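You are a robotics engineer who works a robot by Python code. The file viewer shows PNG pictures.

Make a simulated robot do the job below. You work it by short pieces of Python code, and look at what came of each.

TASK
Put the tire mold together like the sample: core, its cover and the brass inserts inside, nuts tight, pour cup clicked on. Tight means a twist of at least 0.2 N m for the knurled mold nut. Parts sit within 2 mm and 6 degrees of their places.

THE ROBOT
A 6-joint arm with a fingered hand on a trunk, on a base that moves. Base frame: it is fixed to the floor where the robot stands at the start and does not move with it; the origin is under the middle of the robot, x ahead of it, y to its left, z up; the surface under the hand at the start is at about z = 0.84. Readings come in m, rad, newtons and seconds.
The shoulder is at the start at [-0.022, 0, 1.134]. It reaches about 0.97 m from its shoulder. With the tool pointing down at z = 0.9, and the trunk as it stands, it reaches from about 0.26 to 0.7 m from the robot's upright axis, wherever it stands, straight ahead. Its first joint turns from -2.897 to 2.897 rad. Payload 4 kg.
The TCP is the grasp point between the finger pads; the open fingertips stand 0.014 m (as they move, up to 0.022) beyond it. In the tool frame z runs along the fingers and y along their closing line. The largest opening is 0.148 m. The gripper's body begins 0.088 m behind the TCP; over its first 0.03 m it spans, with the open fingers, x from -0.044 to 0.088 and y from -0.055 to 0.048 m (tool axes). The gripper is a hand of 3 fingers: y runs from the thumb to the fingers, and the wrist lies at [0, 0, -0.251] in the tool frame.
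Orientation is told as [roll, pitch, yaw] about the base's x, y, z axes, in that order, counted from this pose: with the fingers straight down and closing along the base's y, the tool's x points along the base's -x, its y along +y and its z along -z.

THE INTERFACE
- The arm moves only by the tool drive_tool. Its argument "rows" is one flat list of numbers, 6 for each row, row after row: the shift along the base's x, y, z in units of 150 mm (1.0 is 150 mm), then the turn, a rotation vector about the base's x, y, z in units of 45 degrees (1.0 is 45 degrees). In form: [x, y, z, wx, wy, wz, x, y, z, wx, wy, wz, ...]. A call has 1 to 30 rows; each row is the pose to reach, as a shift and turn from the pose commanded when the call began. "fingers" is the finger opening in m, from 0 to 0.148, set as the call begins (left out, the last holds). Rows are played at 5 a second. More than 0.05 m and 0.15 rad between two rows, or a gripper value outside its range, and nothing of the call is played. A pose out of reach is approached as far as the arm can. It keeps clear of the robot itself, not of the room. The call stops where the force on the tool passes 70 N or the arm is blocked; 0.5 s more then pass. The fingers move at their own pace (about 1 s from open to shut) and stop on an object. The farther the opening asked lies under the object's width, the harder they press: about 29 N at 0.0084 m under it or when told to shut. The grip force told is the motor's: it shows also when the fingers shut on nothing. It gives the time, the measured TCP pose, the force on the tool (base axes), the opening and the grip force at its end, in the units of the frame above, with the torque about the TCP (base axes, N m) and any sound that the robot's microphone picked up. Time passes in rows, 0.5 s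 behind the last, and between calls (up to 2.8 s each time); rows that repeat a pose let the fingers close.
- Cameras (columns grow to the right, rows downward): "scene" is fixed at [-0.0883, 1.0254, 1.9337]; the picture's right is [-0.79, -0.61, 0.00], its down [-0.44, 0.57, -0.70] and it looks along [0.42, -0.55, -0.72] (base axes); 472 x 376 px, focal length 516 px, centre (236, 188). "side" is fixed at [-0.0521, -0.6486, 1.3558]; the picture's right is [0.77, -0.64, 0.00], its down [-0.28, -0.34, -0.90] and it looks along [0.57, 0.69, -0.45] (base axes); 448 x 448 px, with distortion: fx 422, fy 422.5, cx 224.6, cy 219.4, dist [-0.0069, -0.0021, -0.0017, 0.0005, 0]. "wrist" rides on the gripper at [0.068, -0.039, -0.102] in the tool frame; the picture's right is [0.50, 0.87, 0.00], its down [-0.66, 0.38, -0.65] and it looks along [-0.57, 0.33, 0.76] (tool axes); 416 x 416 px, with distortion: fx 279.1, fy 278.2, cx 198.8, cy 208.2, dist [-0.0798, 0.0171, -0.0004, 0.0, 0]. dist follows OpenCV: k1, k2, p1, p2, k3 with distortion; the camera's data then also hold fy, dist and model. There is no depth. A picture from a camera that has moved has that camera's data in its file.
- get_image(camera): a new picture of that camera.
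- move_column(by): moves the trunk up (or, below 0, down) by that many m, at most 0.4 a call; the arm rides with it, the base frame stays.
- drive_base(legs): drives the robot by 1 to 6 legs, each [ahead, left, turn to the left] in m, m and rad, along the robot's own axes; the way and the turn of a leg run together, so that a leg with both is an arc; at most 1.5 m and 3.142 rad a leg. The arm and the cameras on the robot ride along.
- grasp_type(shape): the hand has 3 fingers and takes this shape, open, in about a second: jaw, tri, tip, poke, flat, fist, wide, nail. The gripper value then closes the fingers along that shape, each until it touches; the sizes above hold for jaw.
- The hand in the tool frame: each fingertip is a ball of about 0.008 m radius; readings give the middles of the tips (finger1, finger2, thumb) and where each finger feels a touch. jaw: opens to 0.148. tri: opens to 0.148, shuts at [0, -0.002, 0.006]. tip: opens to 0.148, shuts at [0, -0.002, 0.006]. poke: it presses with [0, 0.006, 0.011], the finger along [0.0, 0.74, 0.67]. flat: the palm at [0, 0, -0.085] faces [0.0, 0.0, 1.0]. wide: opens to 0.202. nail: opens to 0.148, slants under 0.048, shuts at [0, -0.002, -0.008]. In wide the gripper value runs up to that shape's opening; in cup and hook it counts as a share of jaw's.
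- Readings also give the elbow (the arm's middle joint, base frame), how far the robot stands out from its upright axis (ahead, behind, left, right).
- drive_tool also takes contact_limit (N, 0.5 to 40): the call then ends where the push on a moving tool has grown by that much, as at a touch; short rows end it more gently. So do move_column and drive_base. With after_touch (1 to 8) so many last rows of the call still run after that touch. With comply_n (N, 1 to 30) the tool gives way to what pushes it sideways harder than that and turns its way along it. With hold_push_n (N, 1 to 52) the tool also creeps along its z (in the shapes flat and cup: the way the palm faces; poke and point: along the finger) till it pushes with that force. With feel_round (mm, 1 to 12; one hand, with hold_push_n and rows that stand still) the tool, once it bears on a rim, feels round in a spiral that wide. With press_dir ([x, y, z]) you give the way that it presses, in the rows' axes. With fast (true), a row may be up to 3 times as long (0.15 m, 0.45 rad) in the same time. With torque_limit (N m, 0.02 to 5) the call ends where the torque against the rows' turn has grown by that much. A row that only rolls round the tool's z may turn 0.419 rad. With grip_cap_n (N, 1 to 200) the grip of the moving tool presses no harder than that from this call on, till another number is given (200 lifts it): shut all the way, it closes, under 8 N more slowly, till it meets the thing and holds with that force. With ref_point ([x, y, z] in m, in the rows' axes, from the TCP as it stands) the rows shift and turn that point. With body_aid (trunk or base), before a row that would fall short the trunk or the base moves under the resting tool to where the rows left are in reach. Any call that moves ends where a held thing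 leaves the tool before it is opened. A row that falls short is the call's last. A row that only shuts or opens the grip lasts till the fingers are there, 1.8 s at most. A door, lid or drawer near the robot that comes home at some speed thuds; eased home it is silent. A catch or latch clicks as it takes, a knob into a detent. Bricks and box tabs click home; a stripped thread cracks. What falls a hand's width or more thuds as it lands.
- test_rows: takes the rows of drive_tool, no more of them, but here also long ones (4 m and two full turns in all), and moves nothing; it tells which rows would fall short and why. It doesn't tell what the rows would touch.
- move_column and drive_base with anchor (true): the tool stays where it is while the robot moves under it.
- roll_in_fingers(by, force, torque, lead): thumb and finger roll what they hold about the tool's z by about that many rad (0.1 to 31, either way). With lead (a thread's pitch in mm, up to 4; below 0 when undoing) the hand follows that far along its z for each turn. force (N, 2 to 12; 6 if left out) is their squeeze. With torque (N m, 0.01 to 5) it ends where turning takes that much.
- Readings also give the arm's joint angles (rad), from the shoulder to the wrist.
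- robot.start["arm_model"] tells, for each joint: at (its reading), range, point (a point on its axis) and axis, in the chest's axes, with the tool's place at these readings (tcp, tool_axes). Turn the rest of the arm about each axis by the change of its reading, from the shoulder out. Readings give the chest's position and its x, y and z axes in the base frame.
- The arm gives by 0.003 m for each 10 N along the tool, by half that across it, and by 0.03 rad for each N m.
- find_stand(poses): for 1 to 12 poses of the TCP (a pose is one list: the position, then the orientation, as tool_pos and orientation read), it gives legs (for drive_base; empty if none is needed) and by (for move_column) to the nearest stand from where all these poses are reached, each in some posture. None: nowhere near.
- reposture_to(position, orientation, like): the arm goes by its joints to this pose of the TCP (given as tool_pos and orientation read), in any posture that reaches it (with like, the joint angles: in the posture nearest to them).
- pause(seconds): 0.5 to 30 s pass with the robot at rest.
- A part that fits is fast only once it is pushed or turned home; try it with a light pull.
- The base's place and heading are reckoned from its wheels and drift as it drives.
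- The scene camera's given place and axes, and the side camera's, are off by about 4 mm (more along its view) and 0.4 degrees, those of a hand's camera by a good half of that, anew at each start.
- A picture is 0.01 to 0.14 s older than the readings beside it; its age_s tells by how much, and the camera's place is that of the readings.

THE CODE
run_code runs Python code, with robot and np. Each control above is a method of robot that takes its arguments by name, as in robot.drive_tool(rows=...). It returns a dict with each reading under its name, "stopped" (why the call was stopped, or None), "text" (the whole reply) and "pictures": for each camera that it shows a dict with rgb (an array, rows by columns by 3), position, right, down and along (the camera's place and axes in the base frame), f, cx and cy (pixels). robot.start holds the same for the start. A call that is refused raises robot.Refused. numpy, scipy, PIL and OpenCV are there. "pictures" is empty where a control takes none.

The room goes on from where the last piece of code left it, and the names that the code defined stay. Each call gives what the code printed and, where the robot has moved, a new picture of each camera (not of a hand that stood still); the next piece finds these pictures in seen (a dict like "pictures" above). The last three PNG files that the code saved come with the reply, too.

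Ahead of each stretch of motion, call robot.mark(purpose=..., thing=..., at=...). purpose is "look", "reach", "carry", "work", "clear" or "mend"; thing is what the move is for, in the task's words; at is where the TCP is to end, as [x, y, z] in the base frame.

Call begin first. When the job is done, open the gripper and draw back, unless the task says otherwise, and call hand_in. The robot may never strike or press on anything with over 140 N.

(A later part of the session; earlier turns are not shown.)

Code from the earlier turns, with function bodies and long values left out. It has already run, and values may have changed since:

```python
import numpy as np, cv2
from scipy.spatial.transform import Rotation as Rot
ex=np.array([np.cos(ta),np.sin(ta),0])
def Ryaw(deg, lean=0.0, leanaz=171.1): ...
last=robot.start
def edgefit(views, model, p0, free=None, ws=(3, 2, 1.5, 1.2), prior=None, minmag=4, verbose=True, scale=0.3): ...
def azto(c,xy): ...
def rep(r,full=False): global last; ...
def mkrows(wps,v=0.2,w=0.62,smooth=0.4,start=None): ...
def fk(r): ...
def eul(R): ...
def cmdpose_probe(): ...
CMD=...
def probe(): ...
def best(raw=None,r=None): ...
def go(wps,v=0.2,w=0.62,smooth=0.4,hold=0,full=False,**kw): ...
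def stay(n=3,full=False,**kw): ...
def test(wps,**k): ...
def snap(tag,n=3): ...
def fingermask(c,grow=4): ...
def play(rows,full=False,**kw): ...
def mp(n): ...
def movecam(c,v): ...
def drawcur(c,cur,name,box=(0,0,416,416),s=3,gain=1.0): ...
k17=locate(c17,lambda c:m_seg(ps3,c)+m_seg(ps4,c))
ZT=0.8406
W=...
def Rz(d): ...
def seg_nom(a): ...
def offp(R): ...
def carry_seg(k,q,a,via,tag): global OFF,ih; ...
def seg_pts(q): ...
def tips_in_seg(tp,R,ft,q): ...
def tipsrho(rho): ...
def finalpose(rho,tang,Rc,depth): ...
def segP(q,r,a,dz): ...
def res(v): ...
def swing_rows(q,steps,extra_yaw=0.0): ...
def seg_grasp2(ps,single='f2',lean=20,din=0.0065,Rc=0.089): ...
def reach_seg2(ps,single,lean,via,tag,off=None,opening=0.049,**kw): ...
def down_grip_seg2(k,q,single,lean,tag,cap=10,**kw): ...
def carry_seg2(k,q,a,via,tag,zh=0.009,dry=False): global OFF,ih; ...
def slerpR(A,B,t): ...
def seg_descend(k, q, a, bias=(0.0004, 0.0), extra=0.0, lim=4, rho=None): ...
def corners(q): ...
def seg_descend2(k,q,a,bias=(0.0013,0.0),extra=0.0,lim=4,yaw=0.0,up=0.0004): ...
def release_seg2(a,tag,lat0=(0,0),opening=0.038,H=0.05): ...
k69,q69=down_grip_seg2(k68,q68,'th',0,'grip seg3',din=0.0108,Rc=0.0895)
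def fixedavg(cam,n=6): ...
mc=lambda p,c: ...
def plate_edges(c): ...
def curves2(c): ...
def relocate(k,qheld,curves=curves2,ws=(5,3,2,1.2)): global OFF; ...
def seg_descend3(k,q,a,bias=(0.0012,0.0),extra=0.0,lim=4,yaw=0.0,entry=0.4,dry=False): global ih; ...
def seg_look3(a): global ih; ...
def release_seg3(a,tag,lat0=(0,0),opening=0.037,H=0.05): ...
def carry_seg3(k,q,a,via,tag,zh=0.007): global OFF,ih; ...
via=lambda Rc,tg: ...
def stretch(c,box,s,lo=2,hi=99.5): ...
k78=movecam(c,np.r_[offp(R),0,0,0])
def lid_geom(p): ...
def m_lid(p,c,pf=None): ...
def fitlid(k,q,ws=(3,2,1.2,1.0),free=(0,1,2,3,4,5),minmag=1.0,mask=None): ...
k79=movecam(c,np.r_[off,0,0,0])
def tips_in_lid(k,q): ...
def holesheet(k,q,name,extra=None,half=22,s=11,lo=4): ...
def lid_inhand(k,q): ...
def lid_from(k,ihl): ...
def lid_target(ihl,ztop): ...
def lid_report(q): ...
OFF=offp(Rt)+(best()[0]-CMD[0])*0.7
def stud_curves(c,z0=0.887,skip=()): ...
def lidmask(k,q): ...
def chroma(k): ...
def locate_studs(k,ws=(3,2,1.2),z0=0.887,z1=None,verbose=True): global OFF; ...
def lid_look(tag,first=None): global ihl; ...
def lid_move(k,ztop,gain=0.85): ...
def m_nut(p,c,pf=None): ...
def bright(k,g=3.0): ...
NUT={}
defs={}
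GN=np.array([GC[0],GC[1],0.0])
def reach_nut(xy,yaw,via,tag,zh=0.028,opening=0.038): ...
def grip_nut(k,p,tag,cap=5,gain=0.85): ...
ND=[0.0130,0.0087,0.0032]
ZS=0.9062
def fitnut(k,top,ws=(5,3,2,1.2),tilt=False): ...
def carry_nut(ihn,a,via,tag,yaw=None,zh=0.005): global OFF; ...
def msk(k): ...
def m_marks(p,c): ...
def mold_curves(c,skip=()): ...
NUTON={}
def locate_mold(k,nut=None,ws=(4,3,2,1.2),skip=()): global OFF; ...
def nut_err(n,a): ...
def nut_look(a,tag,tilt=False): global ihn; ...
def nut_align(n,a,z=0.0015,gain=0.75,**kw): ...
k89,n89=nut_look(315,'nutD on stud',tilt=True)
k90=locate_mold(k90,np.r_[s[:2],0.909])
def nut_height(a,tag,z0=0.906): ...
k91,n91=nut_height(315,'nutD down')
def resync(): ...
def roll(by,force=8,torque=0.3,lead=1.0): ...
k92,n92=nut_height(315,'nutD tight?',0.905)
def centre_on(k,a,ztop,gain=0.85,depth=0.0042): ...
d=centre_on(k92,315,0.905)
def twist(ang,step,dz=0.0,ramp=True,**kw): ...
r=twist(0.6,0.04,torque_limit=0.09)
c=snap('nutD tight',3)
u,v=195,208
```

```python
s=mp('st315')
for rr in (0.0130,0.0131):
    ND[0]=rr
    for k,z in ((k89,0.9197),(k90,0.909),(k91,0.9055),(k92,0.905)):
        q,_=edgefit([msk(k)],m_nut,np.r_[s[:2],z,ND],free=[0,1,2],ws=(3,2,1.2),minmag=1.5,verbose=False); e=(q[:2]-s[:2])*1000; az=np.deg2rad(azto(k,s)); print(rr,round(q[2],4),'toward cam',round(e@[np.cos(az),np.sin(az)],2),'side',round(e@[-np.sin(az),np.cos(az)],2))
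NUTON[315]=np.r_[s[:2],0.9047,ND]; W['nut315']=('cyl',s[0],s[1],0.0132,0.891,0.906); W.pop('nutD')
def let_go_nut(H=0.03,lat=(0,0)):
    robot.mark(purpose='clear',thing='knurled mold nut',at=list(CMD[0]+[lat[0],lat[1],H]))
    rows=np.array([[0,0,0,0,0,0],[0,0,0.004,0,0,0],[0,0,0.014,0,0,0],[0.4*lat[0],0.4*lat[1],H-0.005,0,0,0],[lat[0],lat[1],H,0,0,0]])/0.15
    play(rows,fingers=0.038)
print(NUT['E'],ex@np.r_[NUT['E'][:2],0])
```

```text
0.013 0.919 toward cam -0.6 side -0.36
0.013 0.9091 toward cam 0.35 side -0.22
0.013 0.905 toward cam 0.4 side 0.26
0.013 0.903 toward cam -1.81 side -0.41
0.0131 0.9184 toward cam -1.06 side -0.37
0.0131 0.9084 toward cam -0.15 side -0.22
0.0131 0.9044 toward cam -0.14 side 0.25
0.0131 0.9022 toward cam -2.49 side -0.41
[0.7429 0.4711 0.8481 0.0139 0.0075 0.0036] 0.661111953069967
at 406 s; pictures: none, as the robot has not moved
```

```python
ND[0]=0.0131; NH=0.0135
p=np.r_[0.742,0.472,ZT+0.0138,ND]
pE,_=edgefit([dict(k69),msk(k78),msk(k79),msk(k17)],m_nut,p,free=[0,1,2],ws=(6,4,2,1.2),minmag=1.5); NUT['E']=pE
def reach_nut(xy,yaw,via,tag,zh=0.028,opening=0.038,lean=0.0,off=None):
    R=Ryaw(yaw,lean); off=offp(R) if off is None else off; g=np.array([xy[0],xy[1],ZT+0.0095])-R@(GN+[0,0,-0.0085])-off; tg=g+[0,0,zh]
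    robot.mark(purpose='reach',thing='knurled mold nut',at=list(g))
    go(via(R)+[(tg-0.008*ex+[0,0,0.02],R),(tg,None,0.05)],fingers=opening,smooth=0.6,w=0.72); print(last['fingertips'])
    c=snap(tag); c['mask']=fingermask(c,2); k=movecam(c,np.r_[off,0,0,0])
    p=np.r_[xy[0],xy[1],ZT+NH,ND]
    p,_=edgefit([k],m_nut,p,free=[0,1],ws=(10,6,3),minmag=3,verbose=False)
    p,_=edgefit([k],m_nut,p,free=[0,1,2],ws=(3,2,1.2),minmag=1.5)
    drawcur(bright(k,1.4),m_nut(p,k),'a.png'); return k,p
let_go_nut(0.034,(0.003,0.006))
k93,n93=reach_nut(pE[:2],-99,lambda R:[(np.array([0.64,0.30,0.945]),slerpR(CMD[1],R,0.55))],'hover nutE',lean=4)
```

```text
fit [0.7411 0.471  0.853  0.0131 0.0087 0.0032] n 262 med 0.369 sd mm [0.04 0.04 0.06]
t 408.5 stop: None | pos [0.5544, 0.1568, 0.9258] ori [ -0.34  -0.11 137.11] F [0.6, -0.3, -0.8] T [0.0, 0.01, 0.0] gap 0.0376 grip 0.0
    joints allow a turn about the tool's z of : [0.873, -5.061]
   cmd [0.5557 0.156  0.9249] [ -0.34  -0.11 137.62] best-cmd mm [-0.2  0.7  1.5]
t 413.0 stop: None | pos [0.7382, 0.467, 0.8701] ori [  3.95  -0.06 -99.58] F [0.0, 0.8, -0.3] T [-0.02, -0.04, 0.02] gap 0.0376 grip 0.1
    joints allow a turn about the tool's z of : [2.443, -3.491]
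   cmd [0.7395 0.4668 0.8703] [  4.     0.01 -99.  ] best-cmd mm [0.  0.2 0.7]
[[0.0229, 0.0135, -0.0089], [-0.0233, 0.0129, -0.0082], [-0.0001, -0.0275, -0.0081]]
fit [0.741  0.4715 0.8537 0.0131 0.0087 0.0032] n 82 med 0.188 sd mm [0.07 0.14 0.22]
at 413 s; pictures: scene, wrist, side, a.png
```

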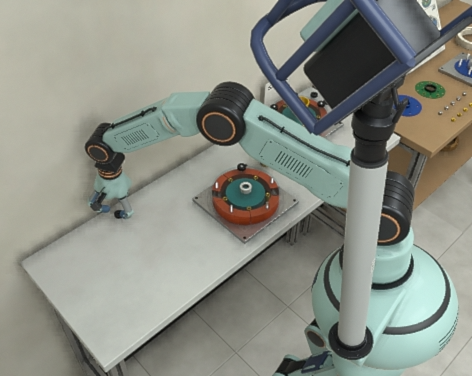

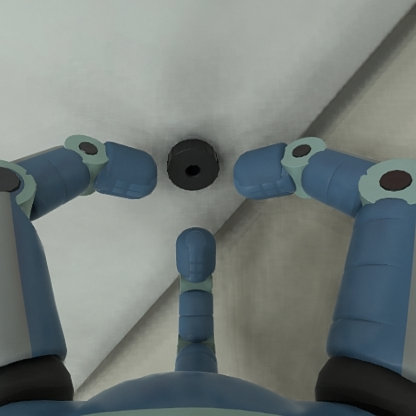

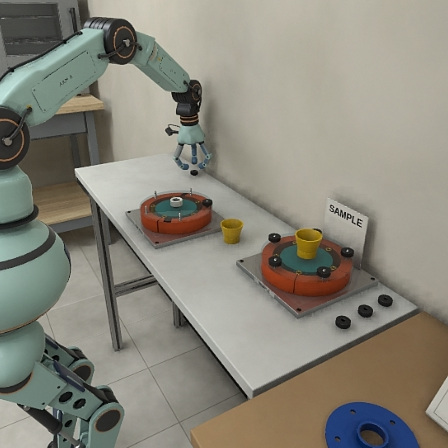

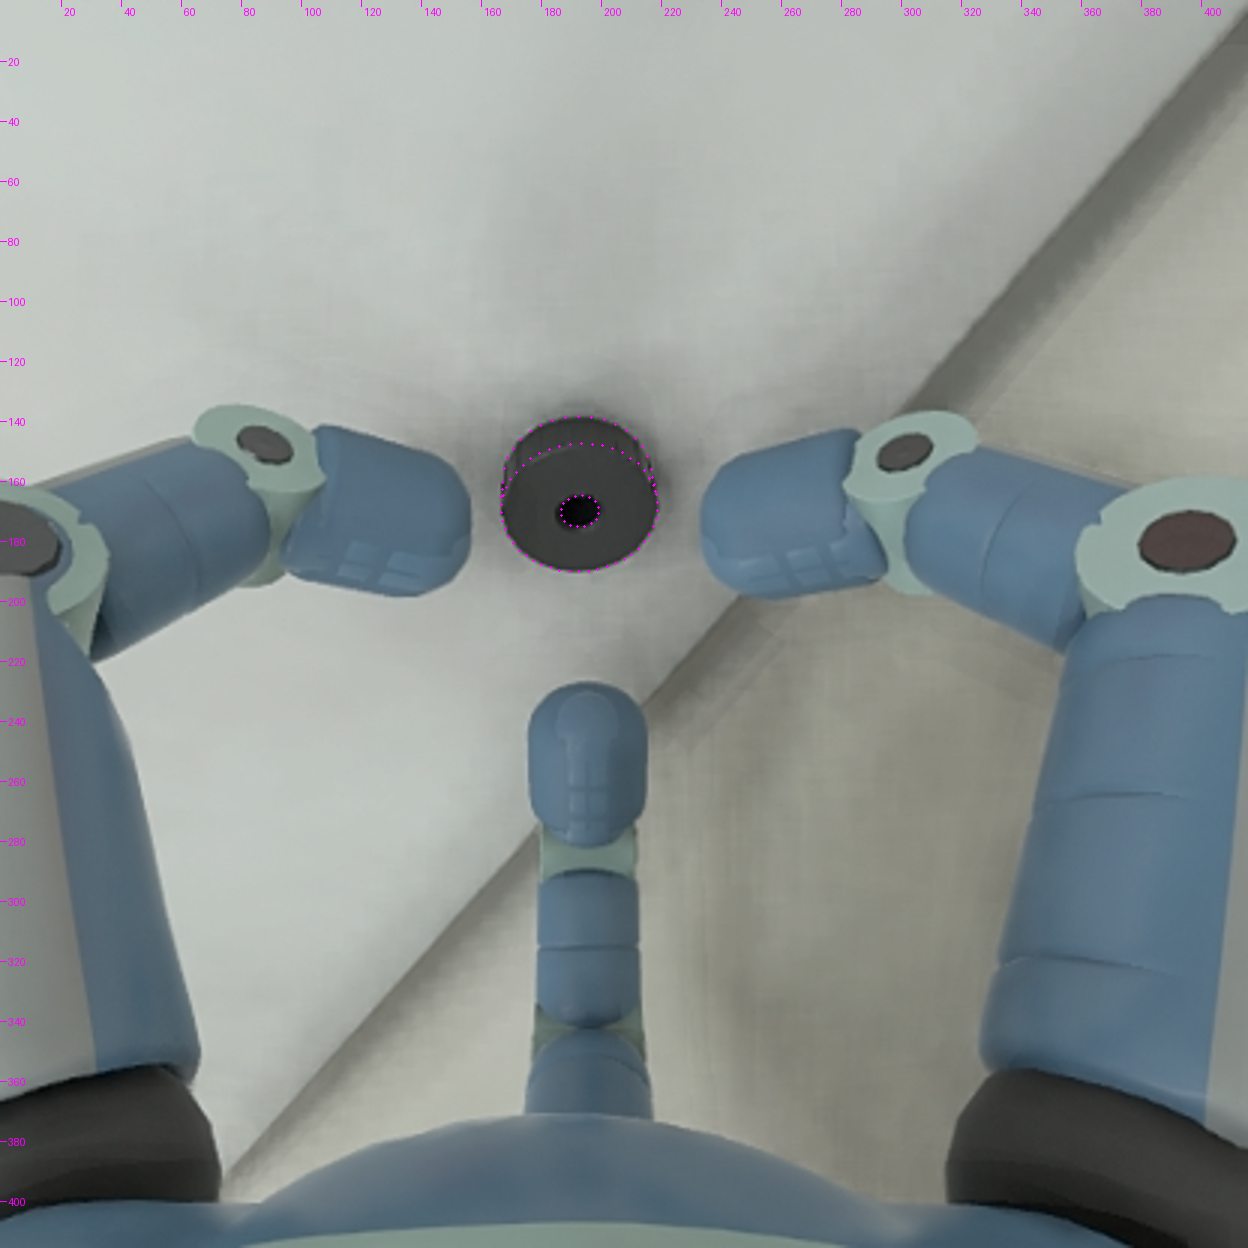

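```python
def fitnut(k,top,ws=(5,3,2,1.2),tilt=None,zprior=None):
    kk=dict(k); kk['mask']=fingermask(k,2)
    pr=None if zprior is None else (lambda p:np.tile((p[2]-zprior)/0.001*0.6/10,100))
    p0=np.r_[top,ND] if tilt is None else np.r_[top,ND,tilt]
    q,_=edgefit([kk],m_nut,p0,free=[0,1,2],ws=ws,minmag=1.5,verbose=False,prior=pr)
    q2,_=edgefit([kk],m_nut,q if tilt is not None else np.r_[q,0,0],free=[0,1,2,6,7],ws=(2,1.2),minmag=1.5,verbose=False,prior=pr)
    f=np.array(last['fingertips']); ihn=k['tR'].T@(q[:3]-k['tp'])
    print('   nut top',np.round(q[:3],4),'in tool',np.round(ihn*1000,2),'tips centre',np.round((2*f.mean(0)*[1,1,0.5]+GN)*1000,1),'| free tilt',np.round(np.rad2deg(q2[6:8]),1),np.round((q2[:3]-q[:3])*1000,1)); return q,ihn
def grip_nut(k,p,tag,cap=8,gain=0.85,depth=0.0038):
    off=k['tp']-CMD[0]; X=np.array([p[0],p[1],p[2]-depth]); d=X-(k['tp']+k['tR']@(GN+[0,0,-0.0085])); d[:2]*=gain; print('shift',np.round(d*1000,1))
    assert np.abs(d[:2]).max()<0.008
    go([(CMD[0]+[d[0],d[1],-0.011],None,0.05),(CMD[0]+d,None,0.035)],smooth=0.4)
    stay(4,fingers=0.01,grip_cap_n=cap); print(last['fingertips'])
    c=snap(tag); k2=movecam(c,np.r_[off,0,0,0]); q,ihn=fitnut(k2,p[:3],ws=(8,5,3,2,1.2))
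    drawcur(bright(k2,1.4),m_nut(q,k2),'a.png',box=(120,130,280,260),s=8); return k2,q,ihn
k94,n94,ihn=grip_nut(k93,n93,'grip nutE')
```

```text
shift [ -0.1   0.4 -28.2]
t 414.5 stop: None | pos [0.7407, 0.467, 0.8419] ori [  4.01  -0.11 -99.47] F [-0.1, 0.0, 0.2] T [-0.03, -0.02, -0.02] gap 0.0376 grip 0.1
    joints allow a turn about the tool's z of : [2.443, -3.491]
   cmd [0.7394 0.4672 0.8421] [  4.     0.01 -99.  ] best-cmd mm [ 1.2 -0.3  0.5]
t 416.0 stop: None | pos [0.7403, 0.4669, 0.8421] ori [  4.01  -0.11 -99.47] F [0.2, -0.1, 0.3] T [-0.02, 0.01, 0.03] gap 0.0245 grip 8.1
    mean force : [-0.13, -0.01, 0.1]
    touch : [[0.0119, 0.0062, -0.0101], [-0.0111, 0.0065, -0.009], [-0.0002, -0.0127, -0.0092]]
    joints allow a turn about the tool's z of : [2.443, -3.491]
   cmd [0.7394 0.4672 0.8421] [  4.     0.01 -99.  ] best-cmd mm [ 0.7 -0.4  0.3]
[[0.0169, 0.0094, -0.0108], [-0.0169, 0.0089, -0.0085], [0.0001, -0.0193, -0.0088]]
   nut top [0.7413 0.472  0.8553] in tool [ -0.64   1.07 -13.88] tips centre [-1.2 -0.1 -9.4] | free tilt [ 1.1 -1.4] [-0.1  0.1  0.2]
at 416 s; pictures: scene, wrist, side, a.png
```

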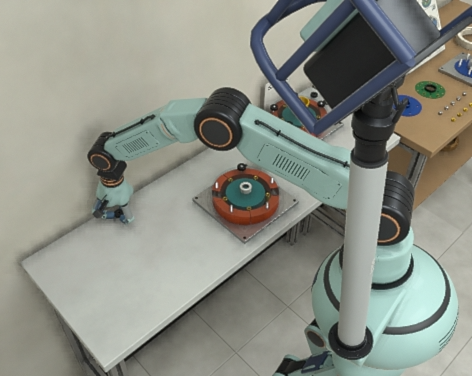

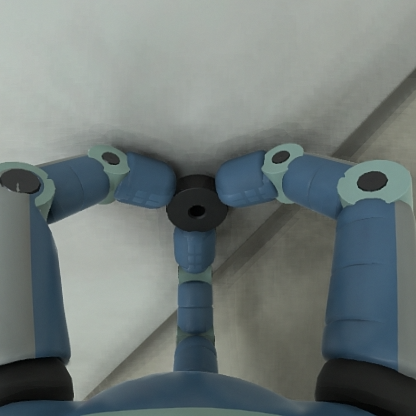

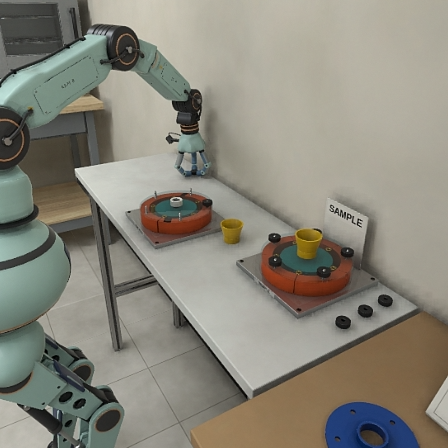

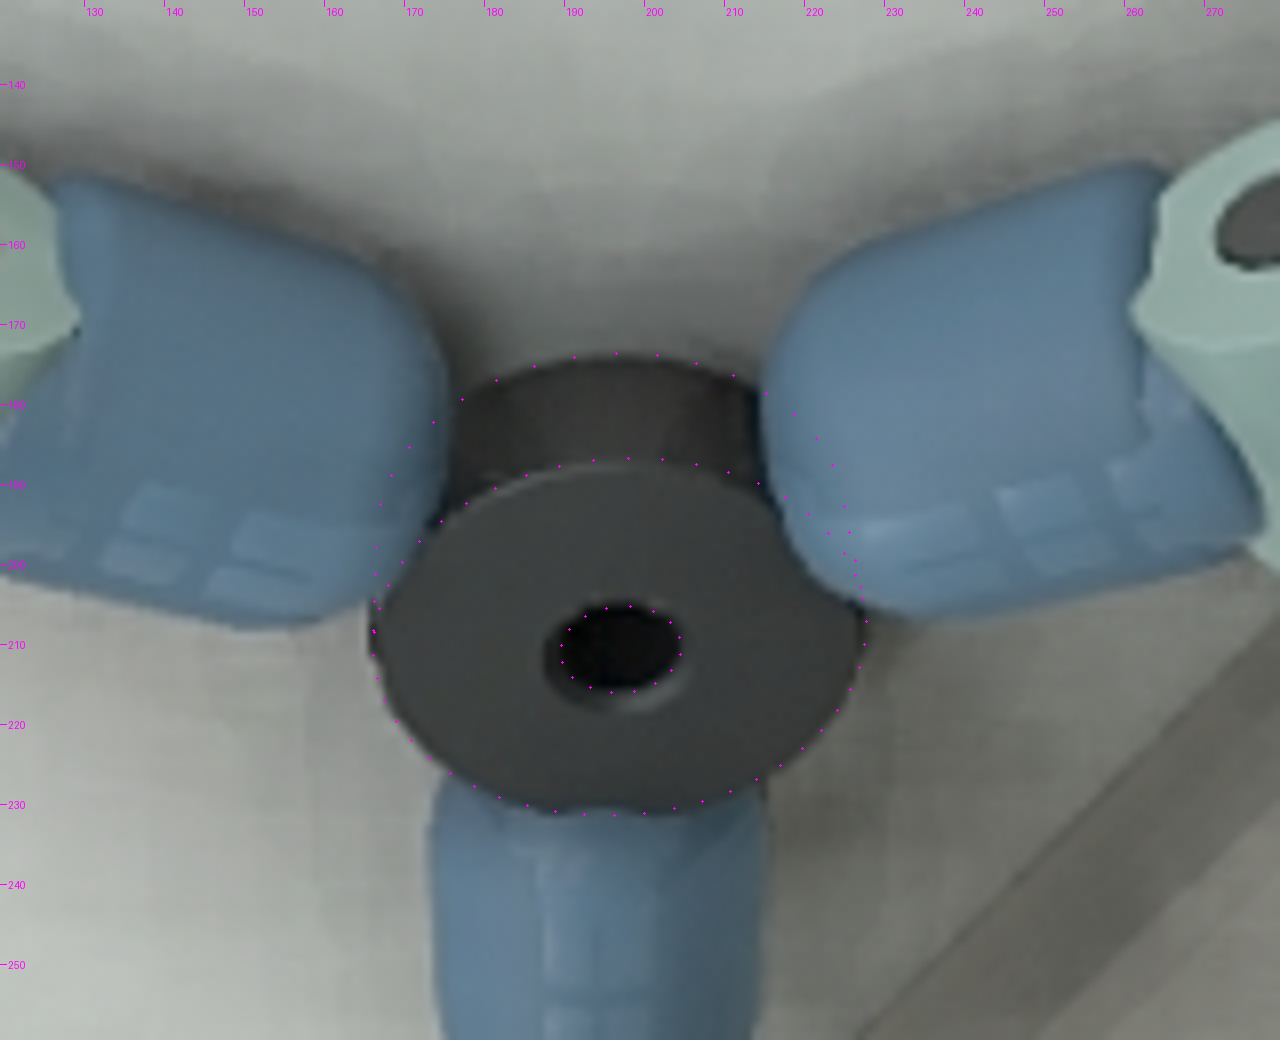

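```python
W.pop('nutE')
def carry_nut(ihn,a,R,via,tag,zh=0.004,off=None):
    global OFF
    s=mp('st%d'%a); off=offp(R) if off is None else off; tp=np.array([s[0],s[1],ZS+zh+NH])-R@ihn; tg=tp-off
    wps=[(CMD[0]+[0,0,0.012],None,0.05)]+via(R,tg)+[(tg+[0,0,0.014],R),(tg,None,0.03)]
    print(len(mkrows(wps,0.2,0.72,0.6,start=tuple(CMD))),test(wps,smooth=0.6,w=0.72))
    robot.mark(purpose='carry',thing='knurled mold nut',at=list(tg-[0,0,zh+0.011]))
    go(wps,smooth=0.6,w=0.72); print(last['fingertips'])
    OFF=off+(best()[0]-CMD[0])*0.7
def nut_look(a,tag,ws=(4,3,2,1.2)):
    global ihn
    c=snap(tag,4); k=movecam(c,np.r_[OFF,0,0,0.004]); k=locate_mold(k,k['tp']+k['tR']@ihn,ws=ws); t0=k['tp']+k['tR']@ihn; n,ihn=fitnut(k,t0); print('   nut-stud',np.round(nut_err(n,a)*1000,2))
    drawcur(bright(k,1.3),m_nut(n,k)+mold_curves(k),'a.png'); return k,n
Rn=Rz(167)@Ryaw(-99,3.0)
carry_nut(ihn,99,Rn,lambda R,tg:[(CMD[0]+[-0.055,-0.03,0.075],slerpR(CMD[1],R,0.2))],'')
k95,n95=nut_look(99,'nutE over 99',ws=(6,4,2,1.2))
```

```text
27 every row is in reach

t 421.9 stop: None | pos [0.4818, 0.2924, 0.9103] ori [ 3.09  0.   67.61] F [-0.3, -0.7, -0.4] T [0.01, 0.02, -0.03] gap 0.0245 grip 7.5
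    touch : [[0.0109, 0.0071, -0.0097], [-0.0108, 0.0069, -0.0095], [-0.0006, -0.0132, -0.0089]]
    joints allow a turn about the tool's z of : [5.76, -0.175]
   cmd [0.4818 0.2913 0.9105] [ 3.    0.01 68.  ] best-cmd mm [0.3 0.8 0. ]
[[0.0171, 0.0074, -0.0089], [-0.0169, 0.0089, -0.0085], [0.0009, -0.0191, -0.0097]]
locate [ 0.51 -0.6   0.39 -0.01  0.29 -2.68] n 153
   tool in map [0.4848 0.2943 0.9102] [ 3.08 -0.04 67.62] OFF [ 2.9  3.1 -0.3]
   nut top [0.4847 0.2949 0.924 ] in tool [ -0.53   1.02 -13.82] tips centre [-0.6 -1.3 -9. ] | free tilt [-2.5 -0.4] [ 0.1 -0.5  0.6]
   nut-stud [ 0.71 -0.17  4.34]
at 422 s; pictures: scene, wrist, side, a.png
```

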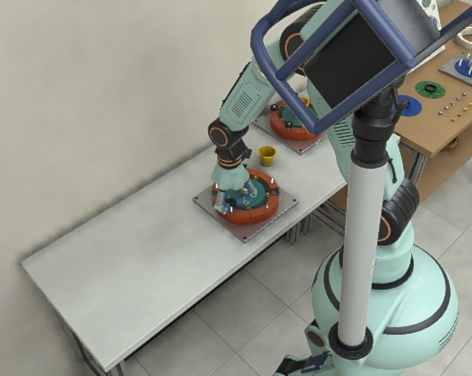

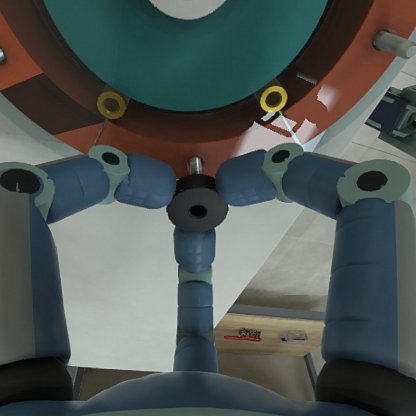

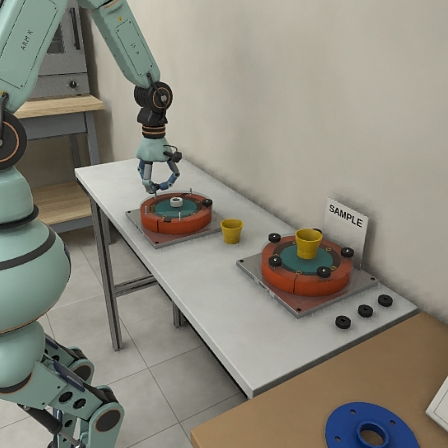

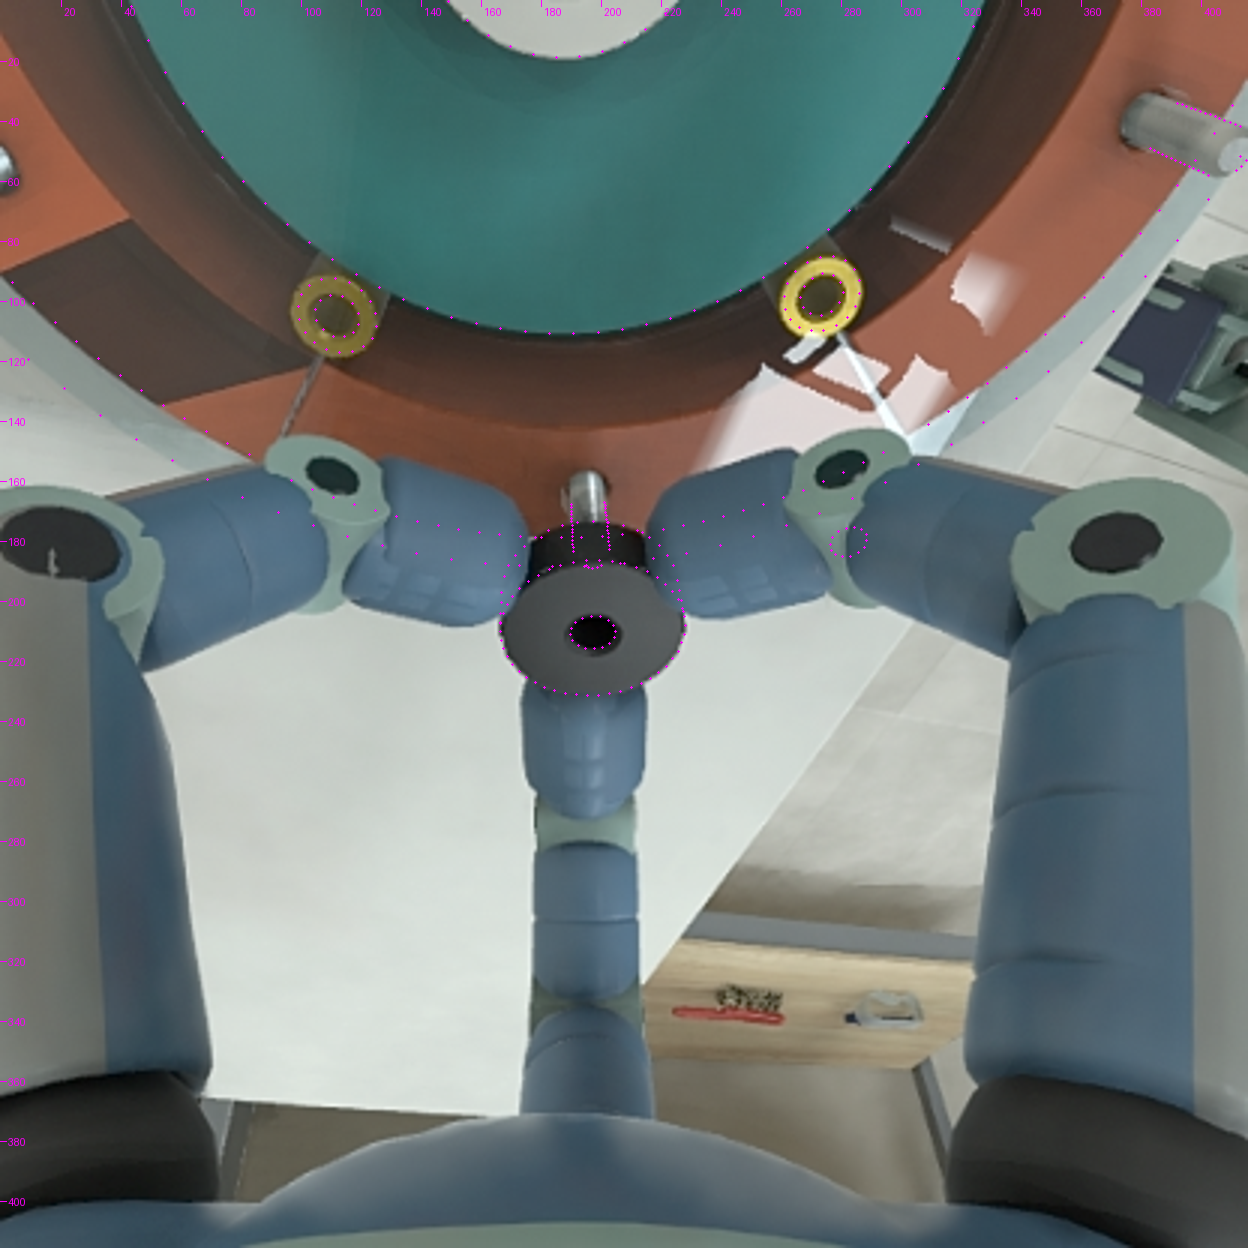

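```python
def nut_down(n,a,gain=0.7,lim=3.0):
    e=nut_err(n,a); z0=e[2]; zs=np.r_[np.arange(0.002,z0+0.003,0.0018),z0+np.array([0.005,0.0075,0.0095,0.011,0.012,0.013])]
    rows=np.array([np.r_[-gain*e[:2],-z,0,0,0]/0.15 for z in zs]); play(rows,contact_limit=lim); print(last['fingertips'])
nut_down(n95,99)
k96,n96=nut_look(99,'nutE on 99')
```

```text
t 424.3 stop: stopped in row 9: the force on the tool changed by as much as was asked; the commanded pose now lies on the row's line, as far along as the tool got | pos [0.4805, 0.2904, 0.8959] ori [ 2.98 -0.06 67.49] F [-0.5, -1.0, 0.7] T [-0.01, 0.0, -0.02] gap 0.0242 grip 8.3
    touch : [[0.0112, 0.0079, -0.0098], [-0.0112, 0.0057, -0.0094], [0.0013, -0.013, -0.0087]]
    joints allow a turn about the tool's z of : [5.76, -0.175]
    stopped in row 9 : the force on the tool changed by as much as was asked; the commanded pose now lies on the row's line, as far along as the tool got
   cmd [0.4813 0.2914 0.8954] [ 3.    0.01 68.  ] best-cmd mm [-0.3 -0.4  0.3]
[[0.0171, 0.0085, -0.0098], [-0.017, 0.008, -0.0105], [0.0009, -0.0191, -0.0097]]
locate [ 0.01 -0.38  0.31  0.31  0.42 -1.72] n 113
   tool in map [0.4843 0.2941 0.8954] [ 3.06 -0.03 67.59] OFF [2.9 2.7 0. ]
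   nut top [0.4842 0.2947 0.9096] in tool [ -0.52   1.06 -14.14] tips centre [ -0.6  -1.2 -10. ] | free tilt [-2.6 -0.2] [ 0.1 -0.5  0.6]
   nut-stud [  0.19  -0.42 -10.14]
at 424 s; pictures: scene, wrist, side, a.png
```

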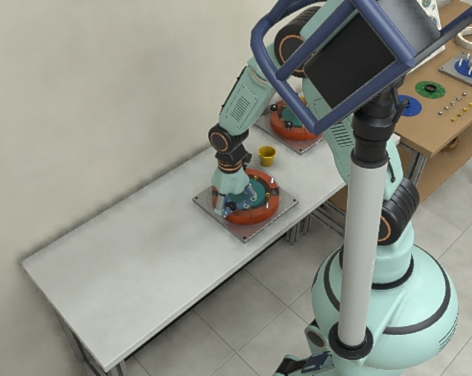

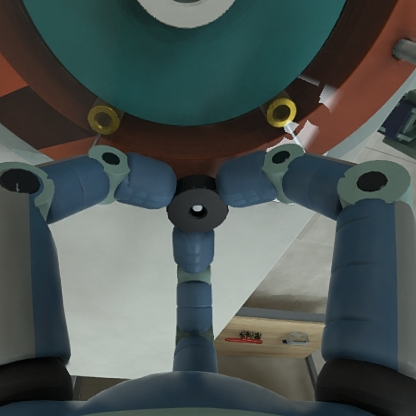

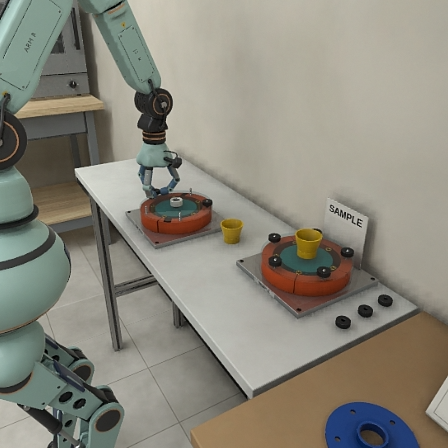

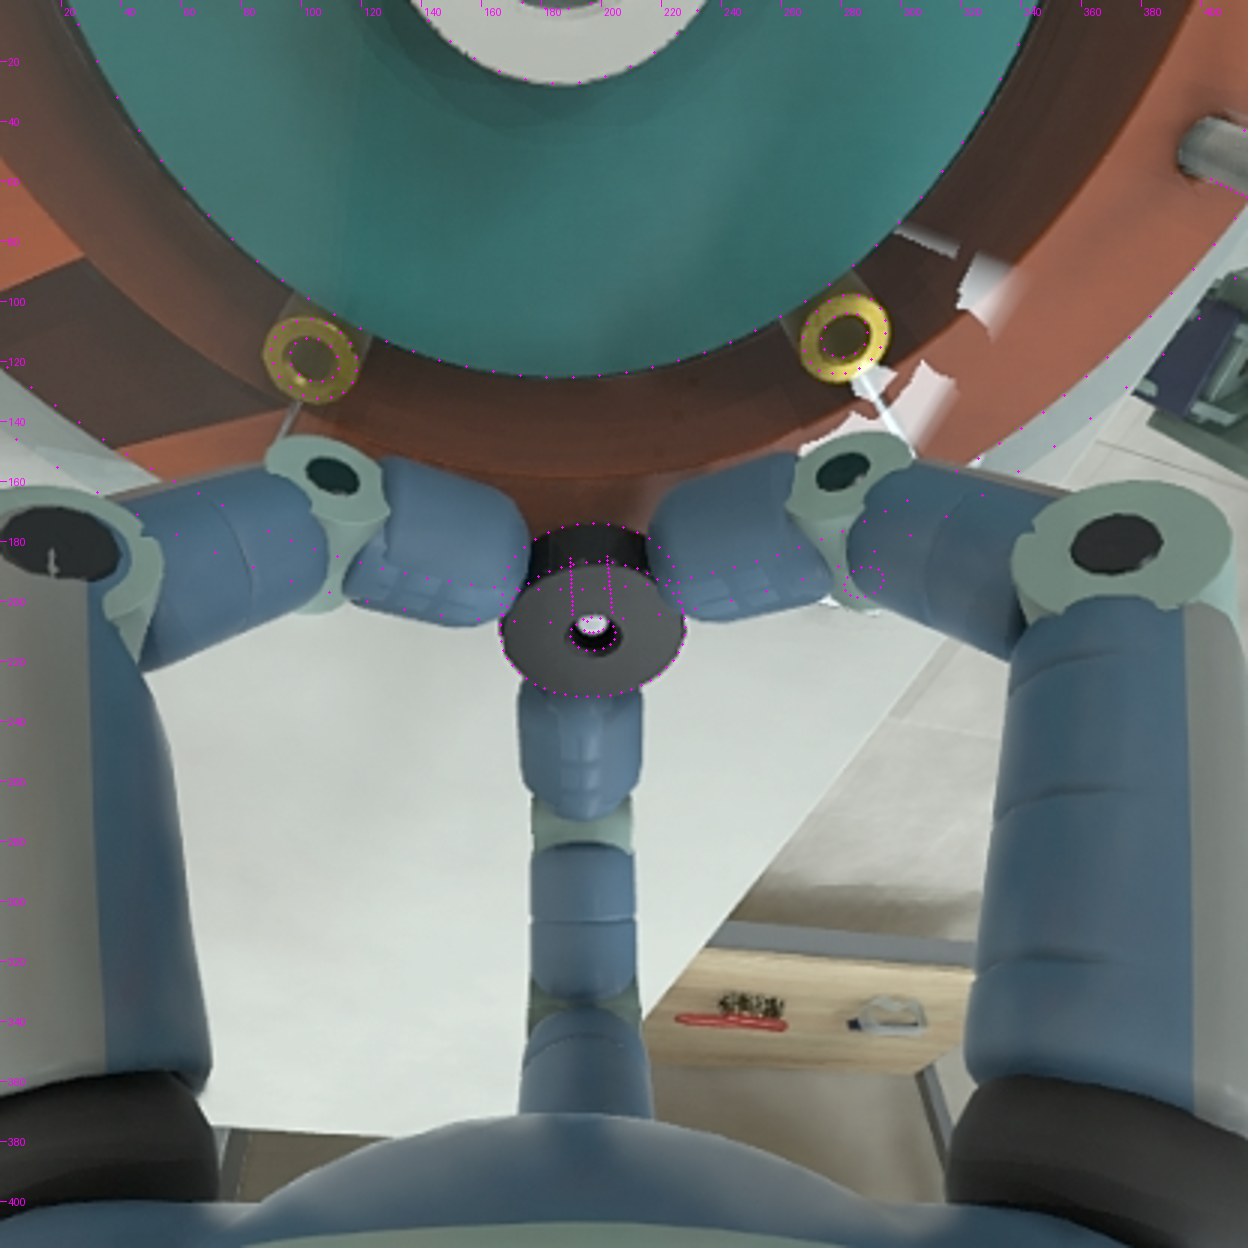

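```python
def yawnow(): return eul(best()[1])[2]
def ramp(ang,vmax=0.41):
    # positions of a smooth turn: short ease in and out, steps <= vmax
    for n in range(2,31):
        wts=np.ones(n); wts[0]=wts[-1]=0.5
        if ang/wts.sum()<=vmax: return np.cumsum(wts)/wts.sum()*ang
def turn_cw(ang,push=0.0,lim=0.08,cap=8,pre=3,lead=0.001):
    a=np.r_[np.zeros(pre),ramp(ang)]; dz=-lead*a/(2*np.pi)-push*np.minimum(1,a/0.5)
    rows=np.c_[0*a,0*a,dz/0.15,0*a,0*a,-a/(np.pi/4)]; p0,Rp=CMD[0].copy(),CMD[1].copy(); y0=yawnow()
    r=rep(robot.drive_tool(rows=[float(x) for x in rows.ravel()],fingers=0.008,grip_cap_n=cap,torque_limit=lim))
    if r['stopped']: resync()
    else: CMD[0]=p0+rows[-1,:3]*0.15; CMD[1]=Rz(-np.rad2deg(ang))@Rp
    print('   turned',round((y0-yawnow())%360,1),r['fingertips']); return r
def turn_back(ang,shift=(0,0,0),level=False):
    a=np.r_[0,ramp(ang)]; f=a/ang; rows=np.c_[np.outer(f,shift)/0.15,0*a,0*a,a/(np.pi/4)]; p0,Rp=CMD[0].copy(),CMD[1].copy()
    r=rep(robot.drive_tool(rows=[float(x) for x in rows.ravel()],fingers=0.035))
    if r['stopped']: resync()
    else: CMD[0]=p0+rows[-1,:3]*0.15; CMD[1]=Rz(np.rad2deg(ang))@Rp
    return r
robot.mark(purpose='work',thing='knurled mold nut',at=list(CMD[0]-[0,0,0.004]))
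Ru=Ryaw(68); s=mp('st99'); X=np.r_[s[:2],n96[2]-0.004-0.009]; d=X-(k96['tp']+Ru@GN); d[:2]*=0.85; print(np.round(d*1000,1))
w=Rot.from_matrix(Ru@CMD[1].T).as_rotvec()
play(np.outer([0,0.6,1],np.r_[d/0.15,w/(np.pi/4)]),fingers=0.035)
r=turn_cw(5.55,push=0.0006)
k97,n97=nut_height(99,'nutE 1',0.908)
```

```text
[-0.2 -0.3  1.2]
t 426.0 stop: None | pos [0.4813, 0.2907, 0.8967] ori [-0.06  0.23 67.49] F [0.6, -0.3, 0.2] T [-0.02, 0.04, -0.03] gap 0.0343 grip 0.1
    joints allow a turn about the tool's z of : [5.585, -0.349]
   cmd [0.4811 0.291  0.8966] [ 0.  0. 68.] best-cmd mm [0.7 0.2 0.7]
t 430.4 stop: None | pos [0.4803, 0.2914, 0.8952] ori [ -0.11  -0.34 109.49] F [-0.3, 1.1, -0.4] T [-0.05, -0.04, 0.02] gap 0.024 grip 7.7
    touch : [[0.0114, 0.0074, -0.0096], [-0.0114, 0.0043, -0.0082], [0.0009, -0.0131, -0.0085]]
    joints allow a turn about the tool's z of : [0.0, -5.934]
   turned 318.1 [[0.0171, 0.0094, -0.009], [-0.0158, 0.0079, -0.0083], [0.0, -0.019, -0.0087]]
locate [ 0.94  0.65 -0.25 -0.65 -0.57 -1.14] n 131
   tool in map [0.485  0.2944 0.8948] [ -0.12  -0.22 109.6 ] OFF [ 3.9  3.3 -0.2]
   nut top [0.4845 0.2948 0.9086] in tool [ -0.64   0.32 -13.74] tips centre [-0.4 -0.6 -8.7] | free tilt [-3.  -2.7] [ 0.3 -0.2  0.6]
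   top on axis 0.9081 nut-stud [  0.47  -0.27 -11.13]
at 430 s; pictures: scene, wrist, side, a.png, b.png
```

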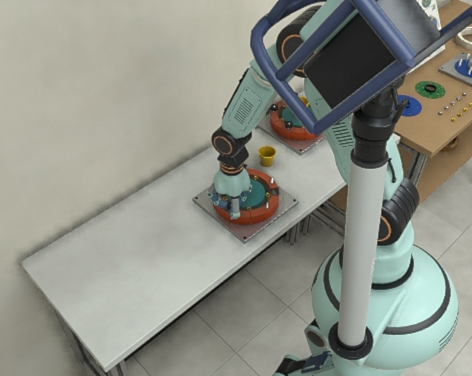

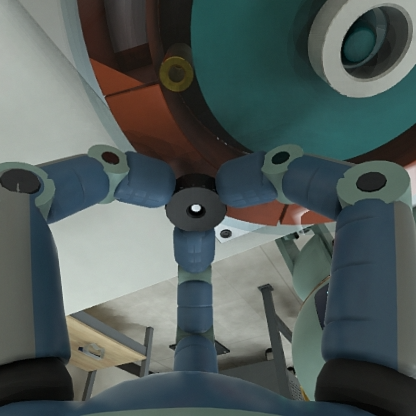

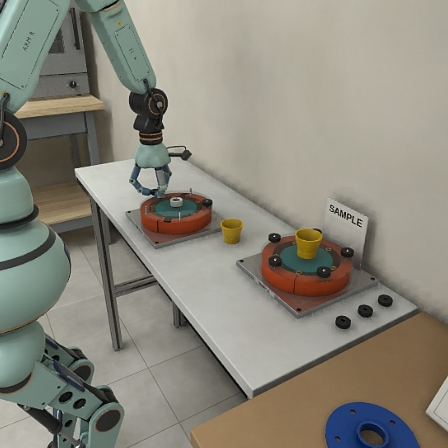

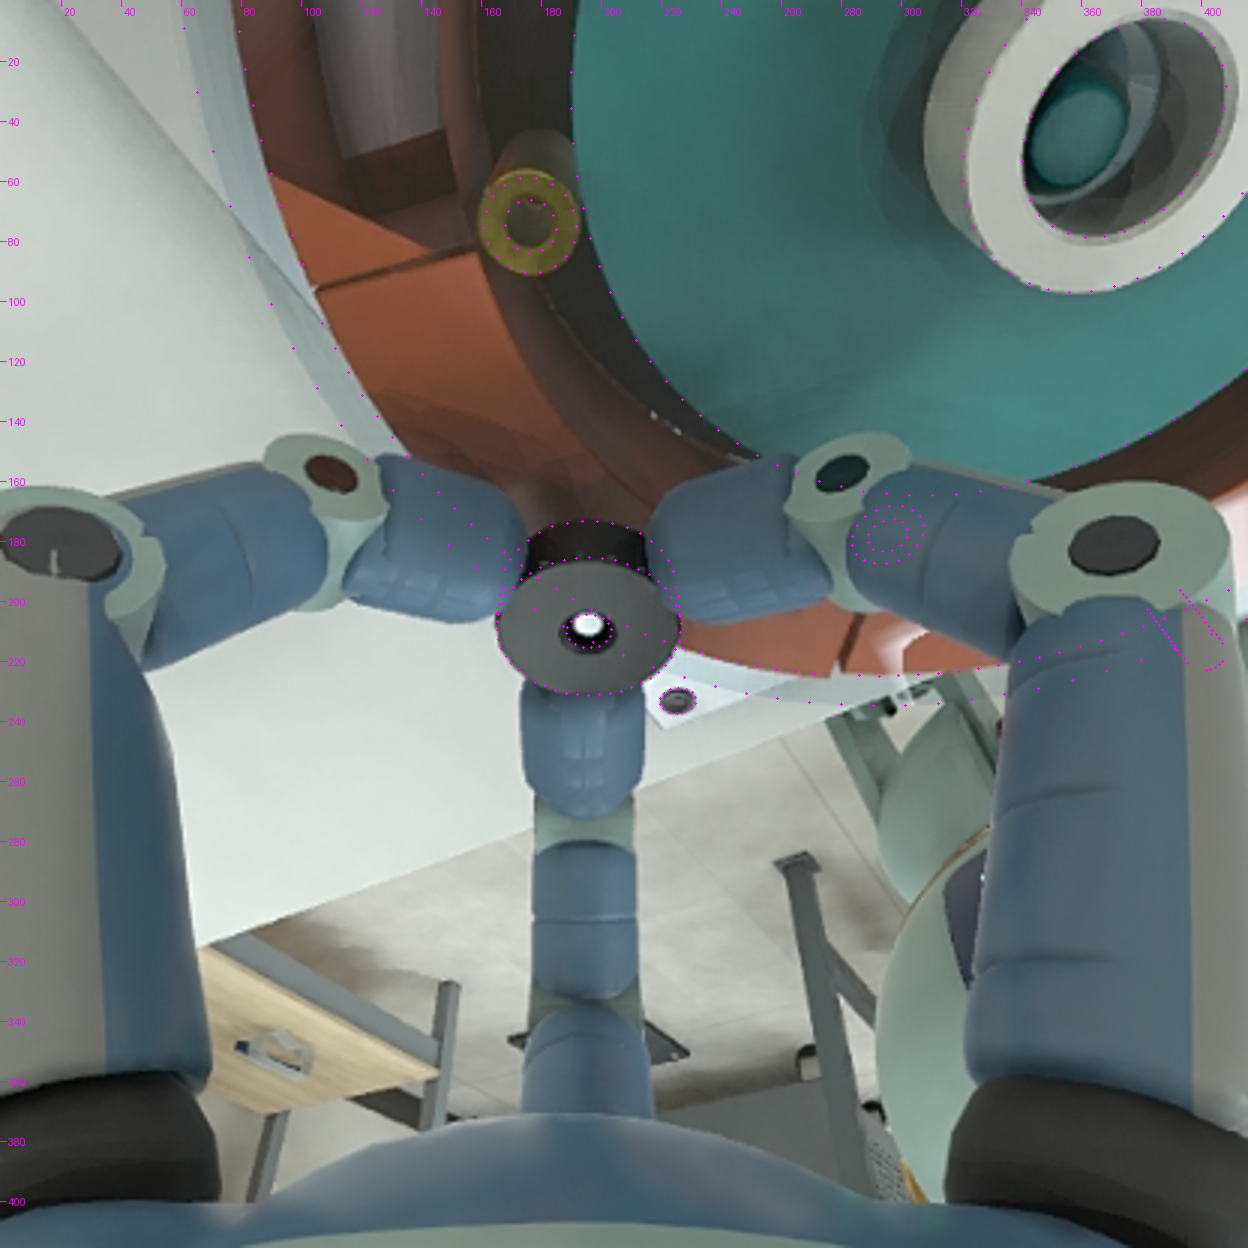

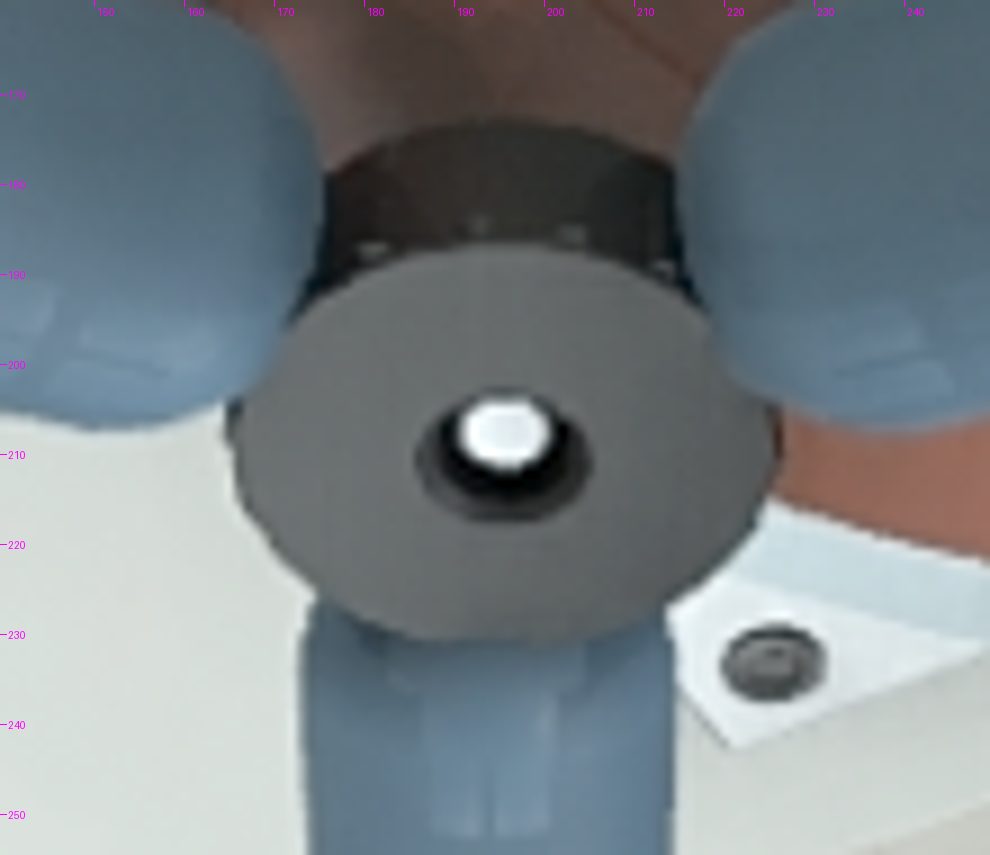

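```python
def run_down(nmax,ang=5.5,first_back=None):
    for i in range(nmax):
        turn_back(first_back if (i==0 and first_back) else ang); r=turn_cw(ang)
        F=np.array(r['ft_force'])
        if r['stopped'] or np.linalg.norm(F)>6: return r
    return r
r=run_down(5,5.5,5.55)
k98,n98=nut_height(99,'nutE 2',0.905)
```

```text
t 434.6 stop: None | pos [0.4813, 0.2911, 0.895] ori [ 0.23  0.06 67.78] F [0.6, -0.6, -0.2] T [0.02, 0.04, 0.0] gap 0.0334 grip 0.0
    joints allow a turn about the tool's z of : [5.585, -0.349]
t 439.1 stop: None | pos [0.4816, 0.2902, 0.8935] ori [ -0.06  -0.17 112.07] F [-1.5, -1.2, -0.3] T [0.01, -0.04, 0.06] gap 0.0233 grip 5.6
    touch : [[0.0115, 0.0052, -0.0095], [-0.0102, 0.0065, -0.0096], [-0.0002, -0.0123, -0.0087]]
    joints allow a turn about the tool's z of : [0.175, -5.76]
   turned 315.7 [[0.0156, 0.0093, -0.0094], [-0.0174, 0.009, -0.0085], [0.0, -0.0191, -0.0086]]
t 443.6 stop: None | pos [0.4804, 0.2913, 0.8924] ori [ 0.29  0.17 67.78] F [0.1, 0.4, 0.1] T [0.01, -0.01, 0.01] gap 0.0346 grip 0.0
    joints allow a turn about the tool's z of : [5.585, -0.349]
t 448.7 stop: None | pos [0.4808, 0.2908, 0.8919] ori [  0.    -0.06 112.53] F [-0.2, 0.9, -2.2] T [0.0, -0.02, -0.03] gap 0.0215 grip 8.1
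    touch : [[0.0104, 0.0068, -0.0081], [-0.0119, 0.0048, -0.0073], [0.0009, -0.0132, -0.0079]]
    joints allow a turn about the tool's z of : [0.175, -5.76]
   turned 315.3 [[0.016, 0.0094, -0.0088], [-0.0158, 0.0079, -0.0085], [-0.0001, -0.0193, -0.0085]]
t 453.5 stop: None | pos [0.4819, 0.2908, 0.8923] ori [ 0.34  0.   67.49] F [0.1, 0.7, -0.7] T [-0.02, 0.01, 0.04] gap 0.0335 grip 0.0
    joints allow a turn about the tool's z of : [5.585, -0.349]
t 458.3 stop: None | pos [0.4817, 0.2907, 0.8912] ori [  0.06   0.17 112.36] F [-0.8, -0.3, -0.8] T [-0.01, -0.03, 0.04] gap 0.0217 grip 8.3
    touch : [[0.0113, 0.0059, -0.0085], [-0.0104, 0.0059, -0.0084], [0.0, -0.0116, -0.009]]
    joints allow a turn about the tool's z of : [0.175, -5.76]
   turned 315.1 [[0.0159, 0.009, -0.0097], [-0.0165, 0.0081, -0.0079], [0.0012, -0.0178, -0.0087]]
t 463.2 stop: None | pos [0.4803, 0.2919, 0.8921] ori [-0.11  0.   67.27] F [0.1, -0.2, 0.4] T [0.02, 0.01, 0.0] gap 0.0331 grip 0.0
    joints allow a turn about the tool's z of : [5.585, -0.349]
t 468.0 stop: stopped in row 18: the torque grew by the amount asked; the commanded pose is now the measured one | pos [0.4815, 0.2919, 0.8909] ori [  0.    -0.06 113.22] F [0.5, -1.4, 0.8] T [-0.02, 0.0, 0.12] gap 0.0222 grip 7.3
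    touch : [[0.0129, 0.0036, -0.0095], [-0.0105, 0.0059, -0.0085], [0.0008, -0.0121, -0.0086]]
    joints allow a turn about the tool's z of : [0.175, -5.76]
    stopped in row 18 : the torque grew by the amount asked; the commanded pose is now the measured one
   resync [0.4815 0.2915 0.891 ] [  0.01  -0.07 113.25] kabsch [ -0.3   1.  112.3] best-cmd [0.3 0.5 0.1]
   turned 314.1 [[0.0177, 0.0051, -0.0087], [-0.0164, 0.009, -0.0093], [-0.0003, -0.0175, -0.0089]]
locate [-0.13  0.24 -0.45  0.01  0.17  0.28] n 101
   tool in map [0.4852 0.2951 0.8903] [  0.03  -0.04 113.5 ] OFF [ 3.8  3.6 -0.7]
   nut top [0.4845 0.2948 0.9052] in tool [ -0.01   0.81 -14.83] tips centre [-0.6 -1.7 -9. ] | free tilt [-1.8 -3.4] [ 0.2 -0.2  0.6]
   top on axis 0.9047 nut-stud [  0.49  -0.29 -14.54]
at 468 s; pictures: scene, wrist, side, a.png, b.png
```

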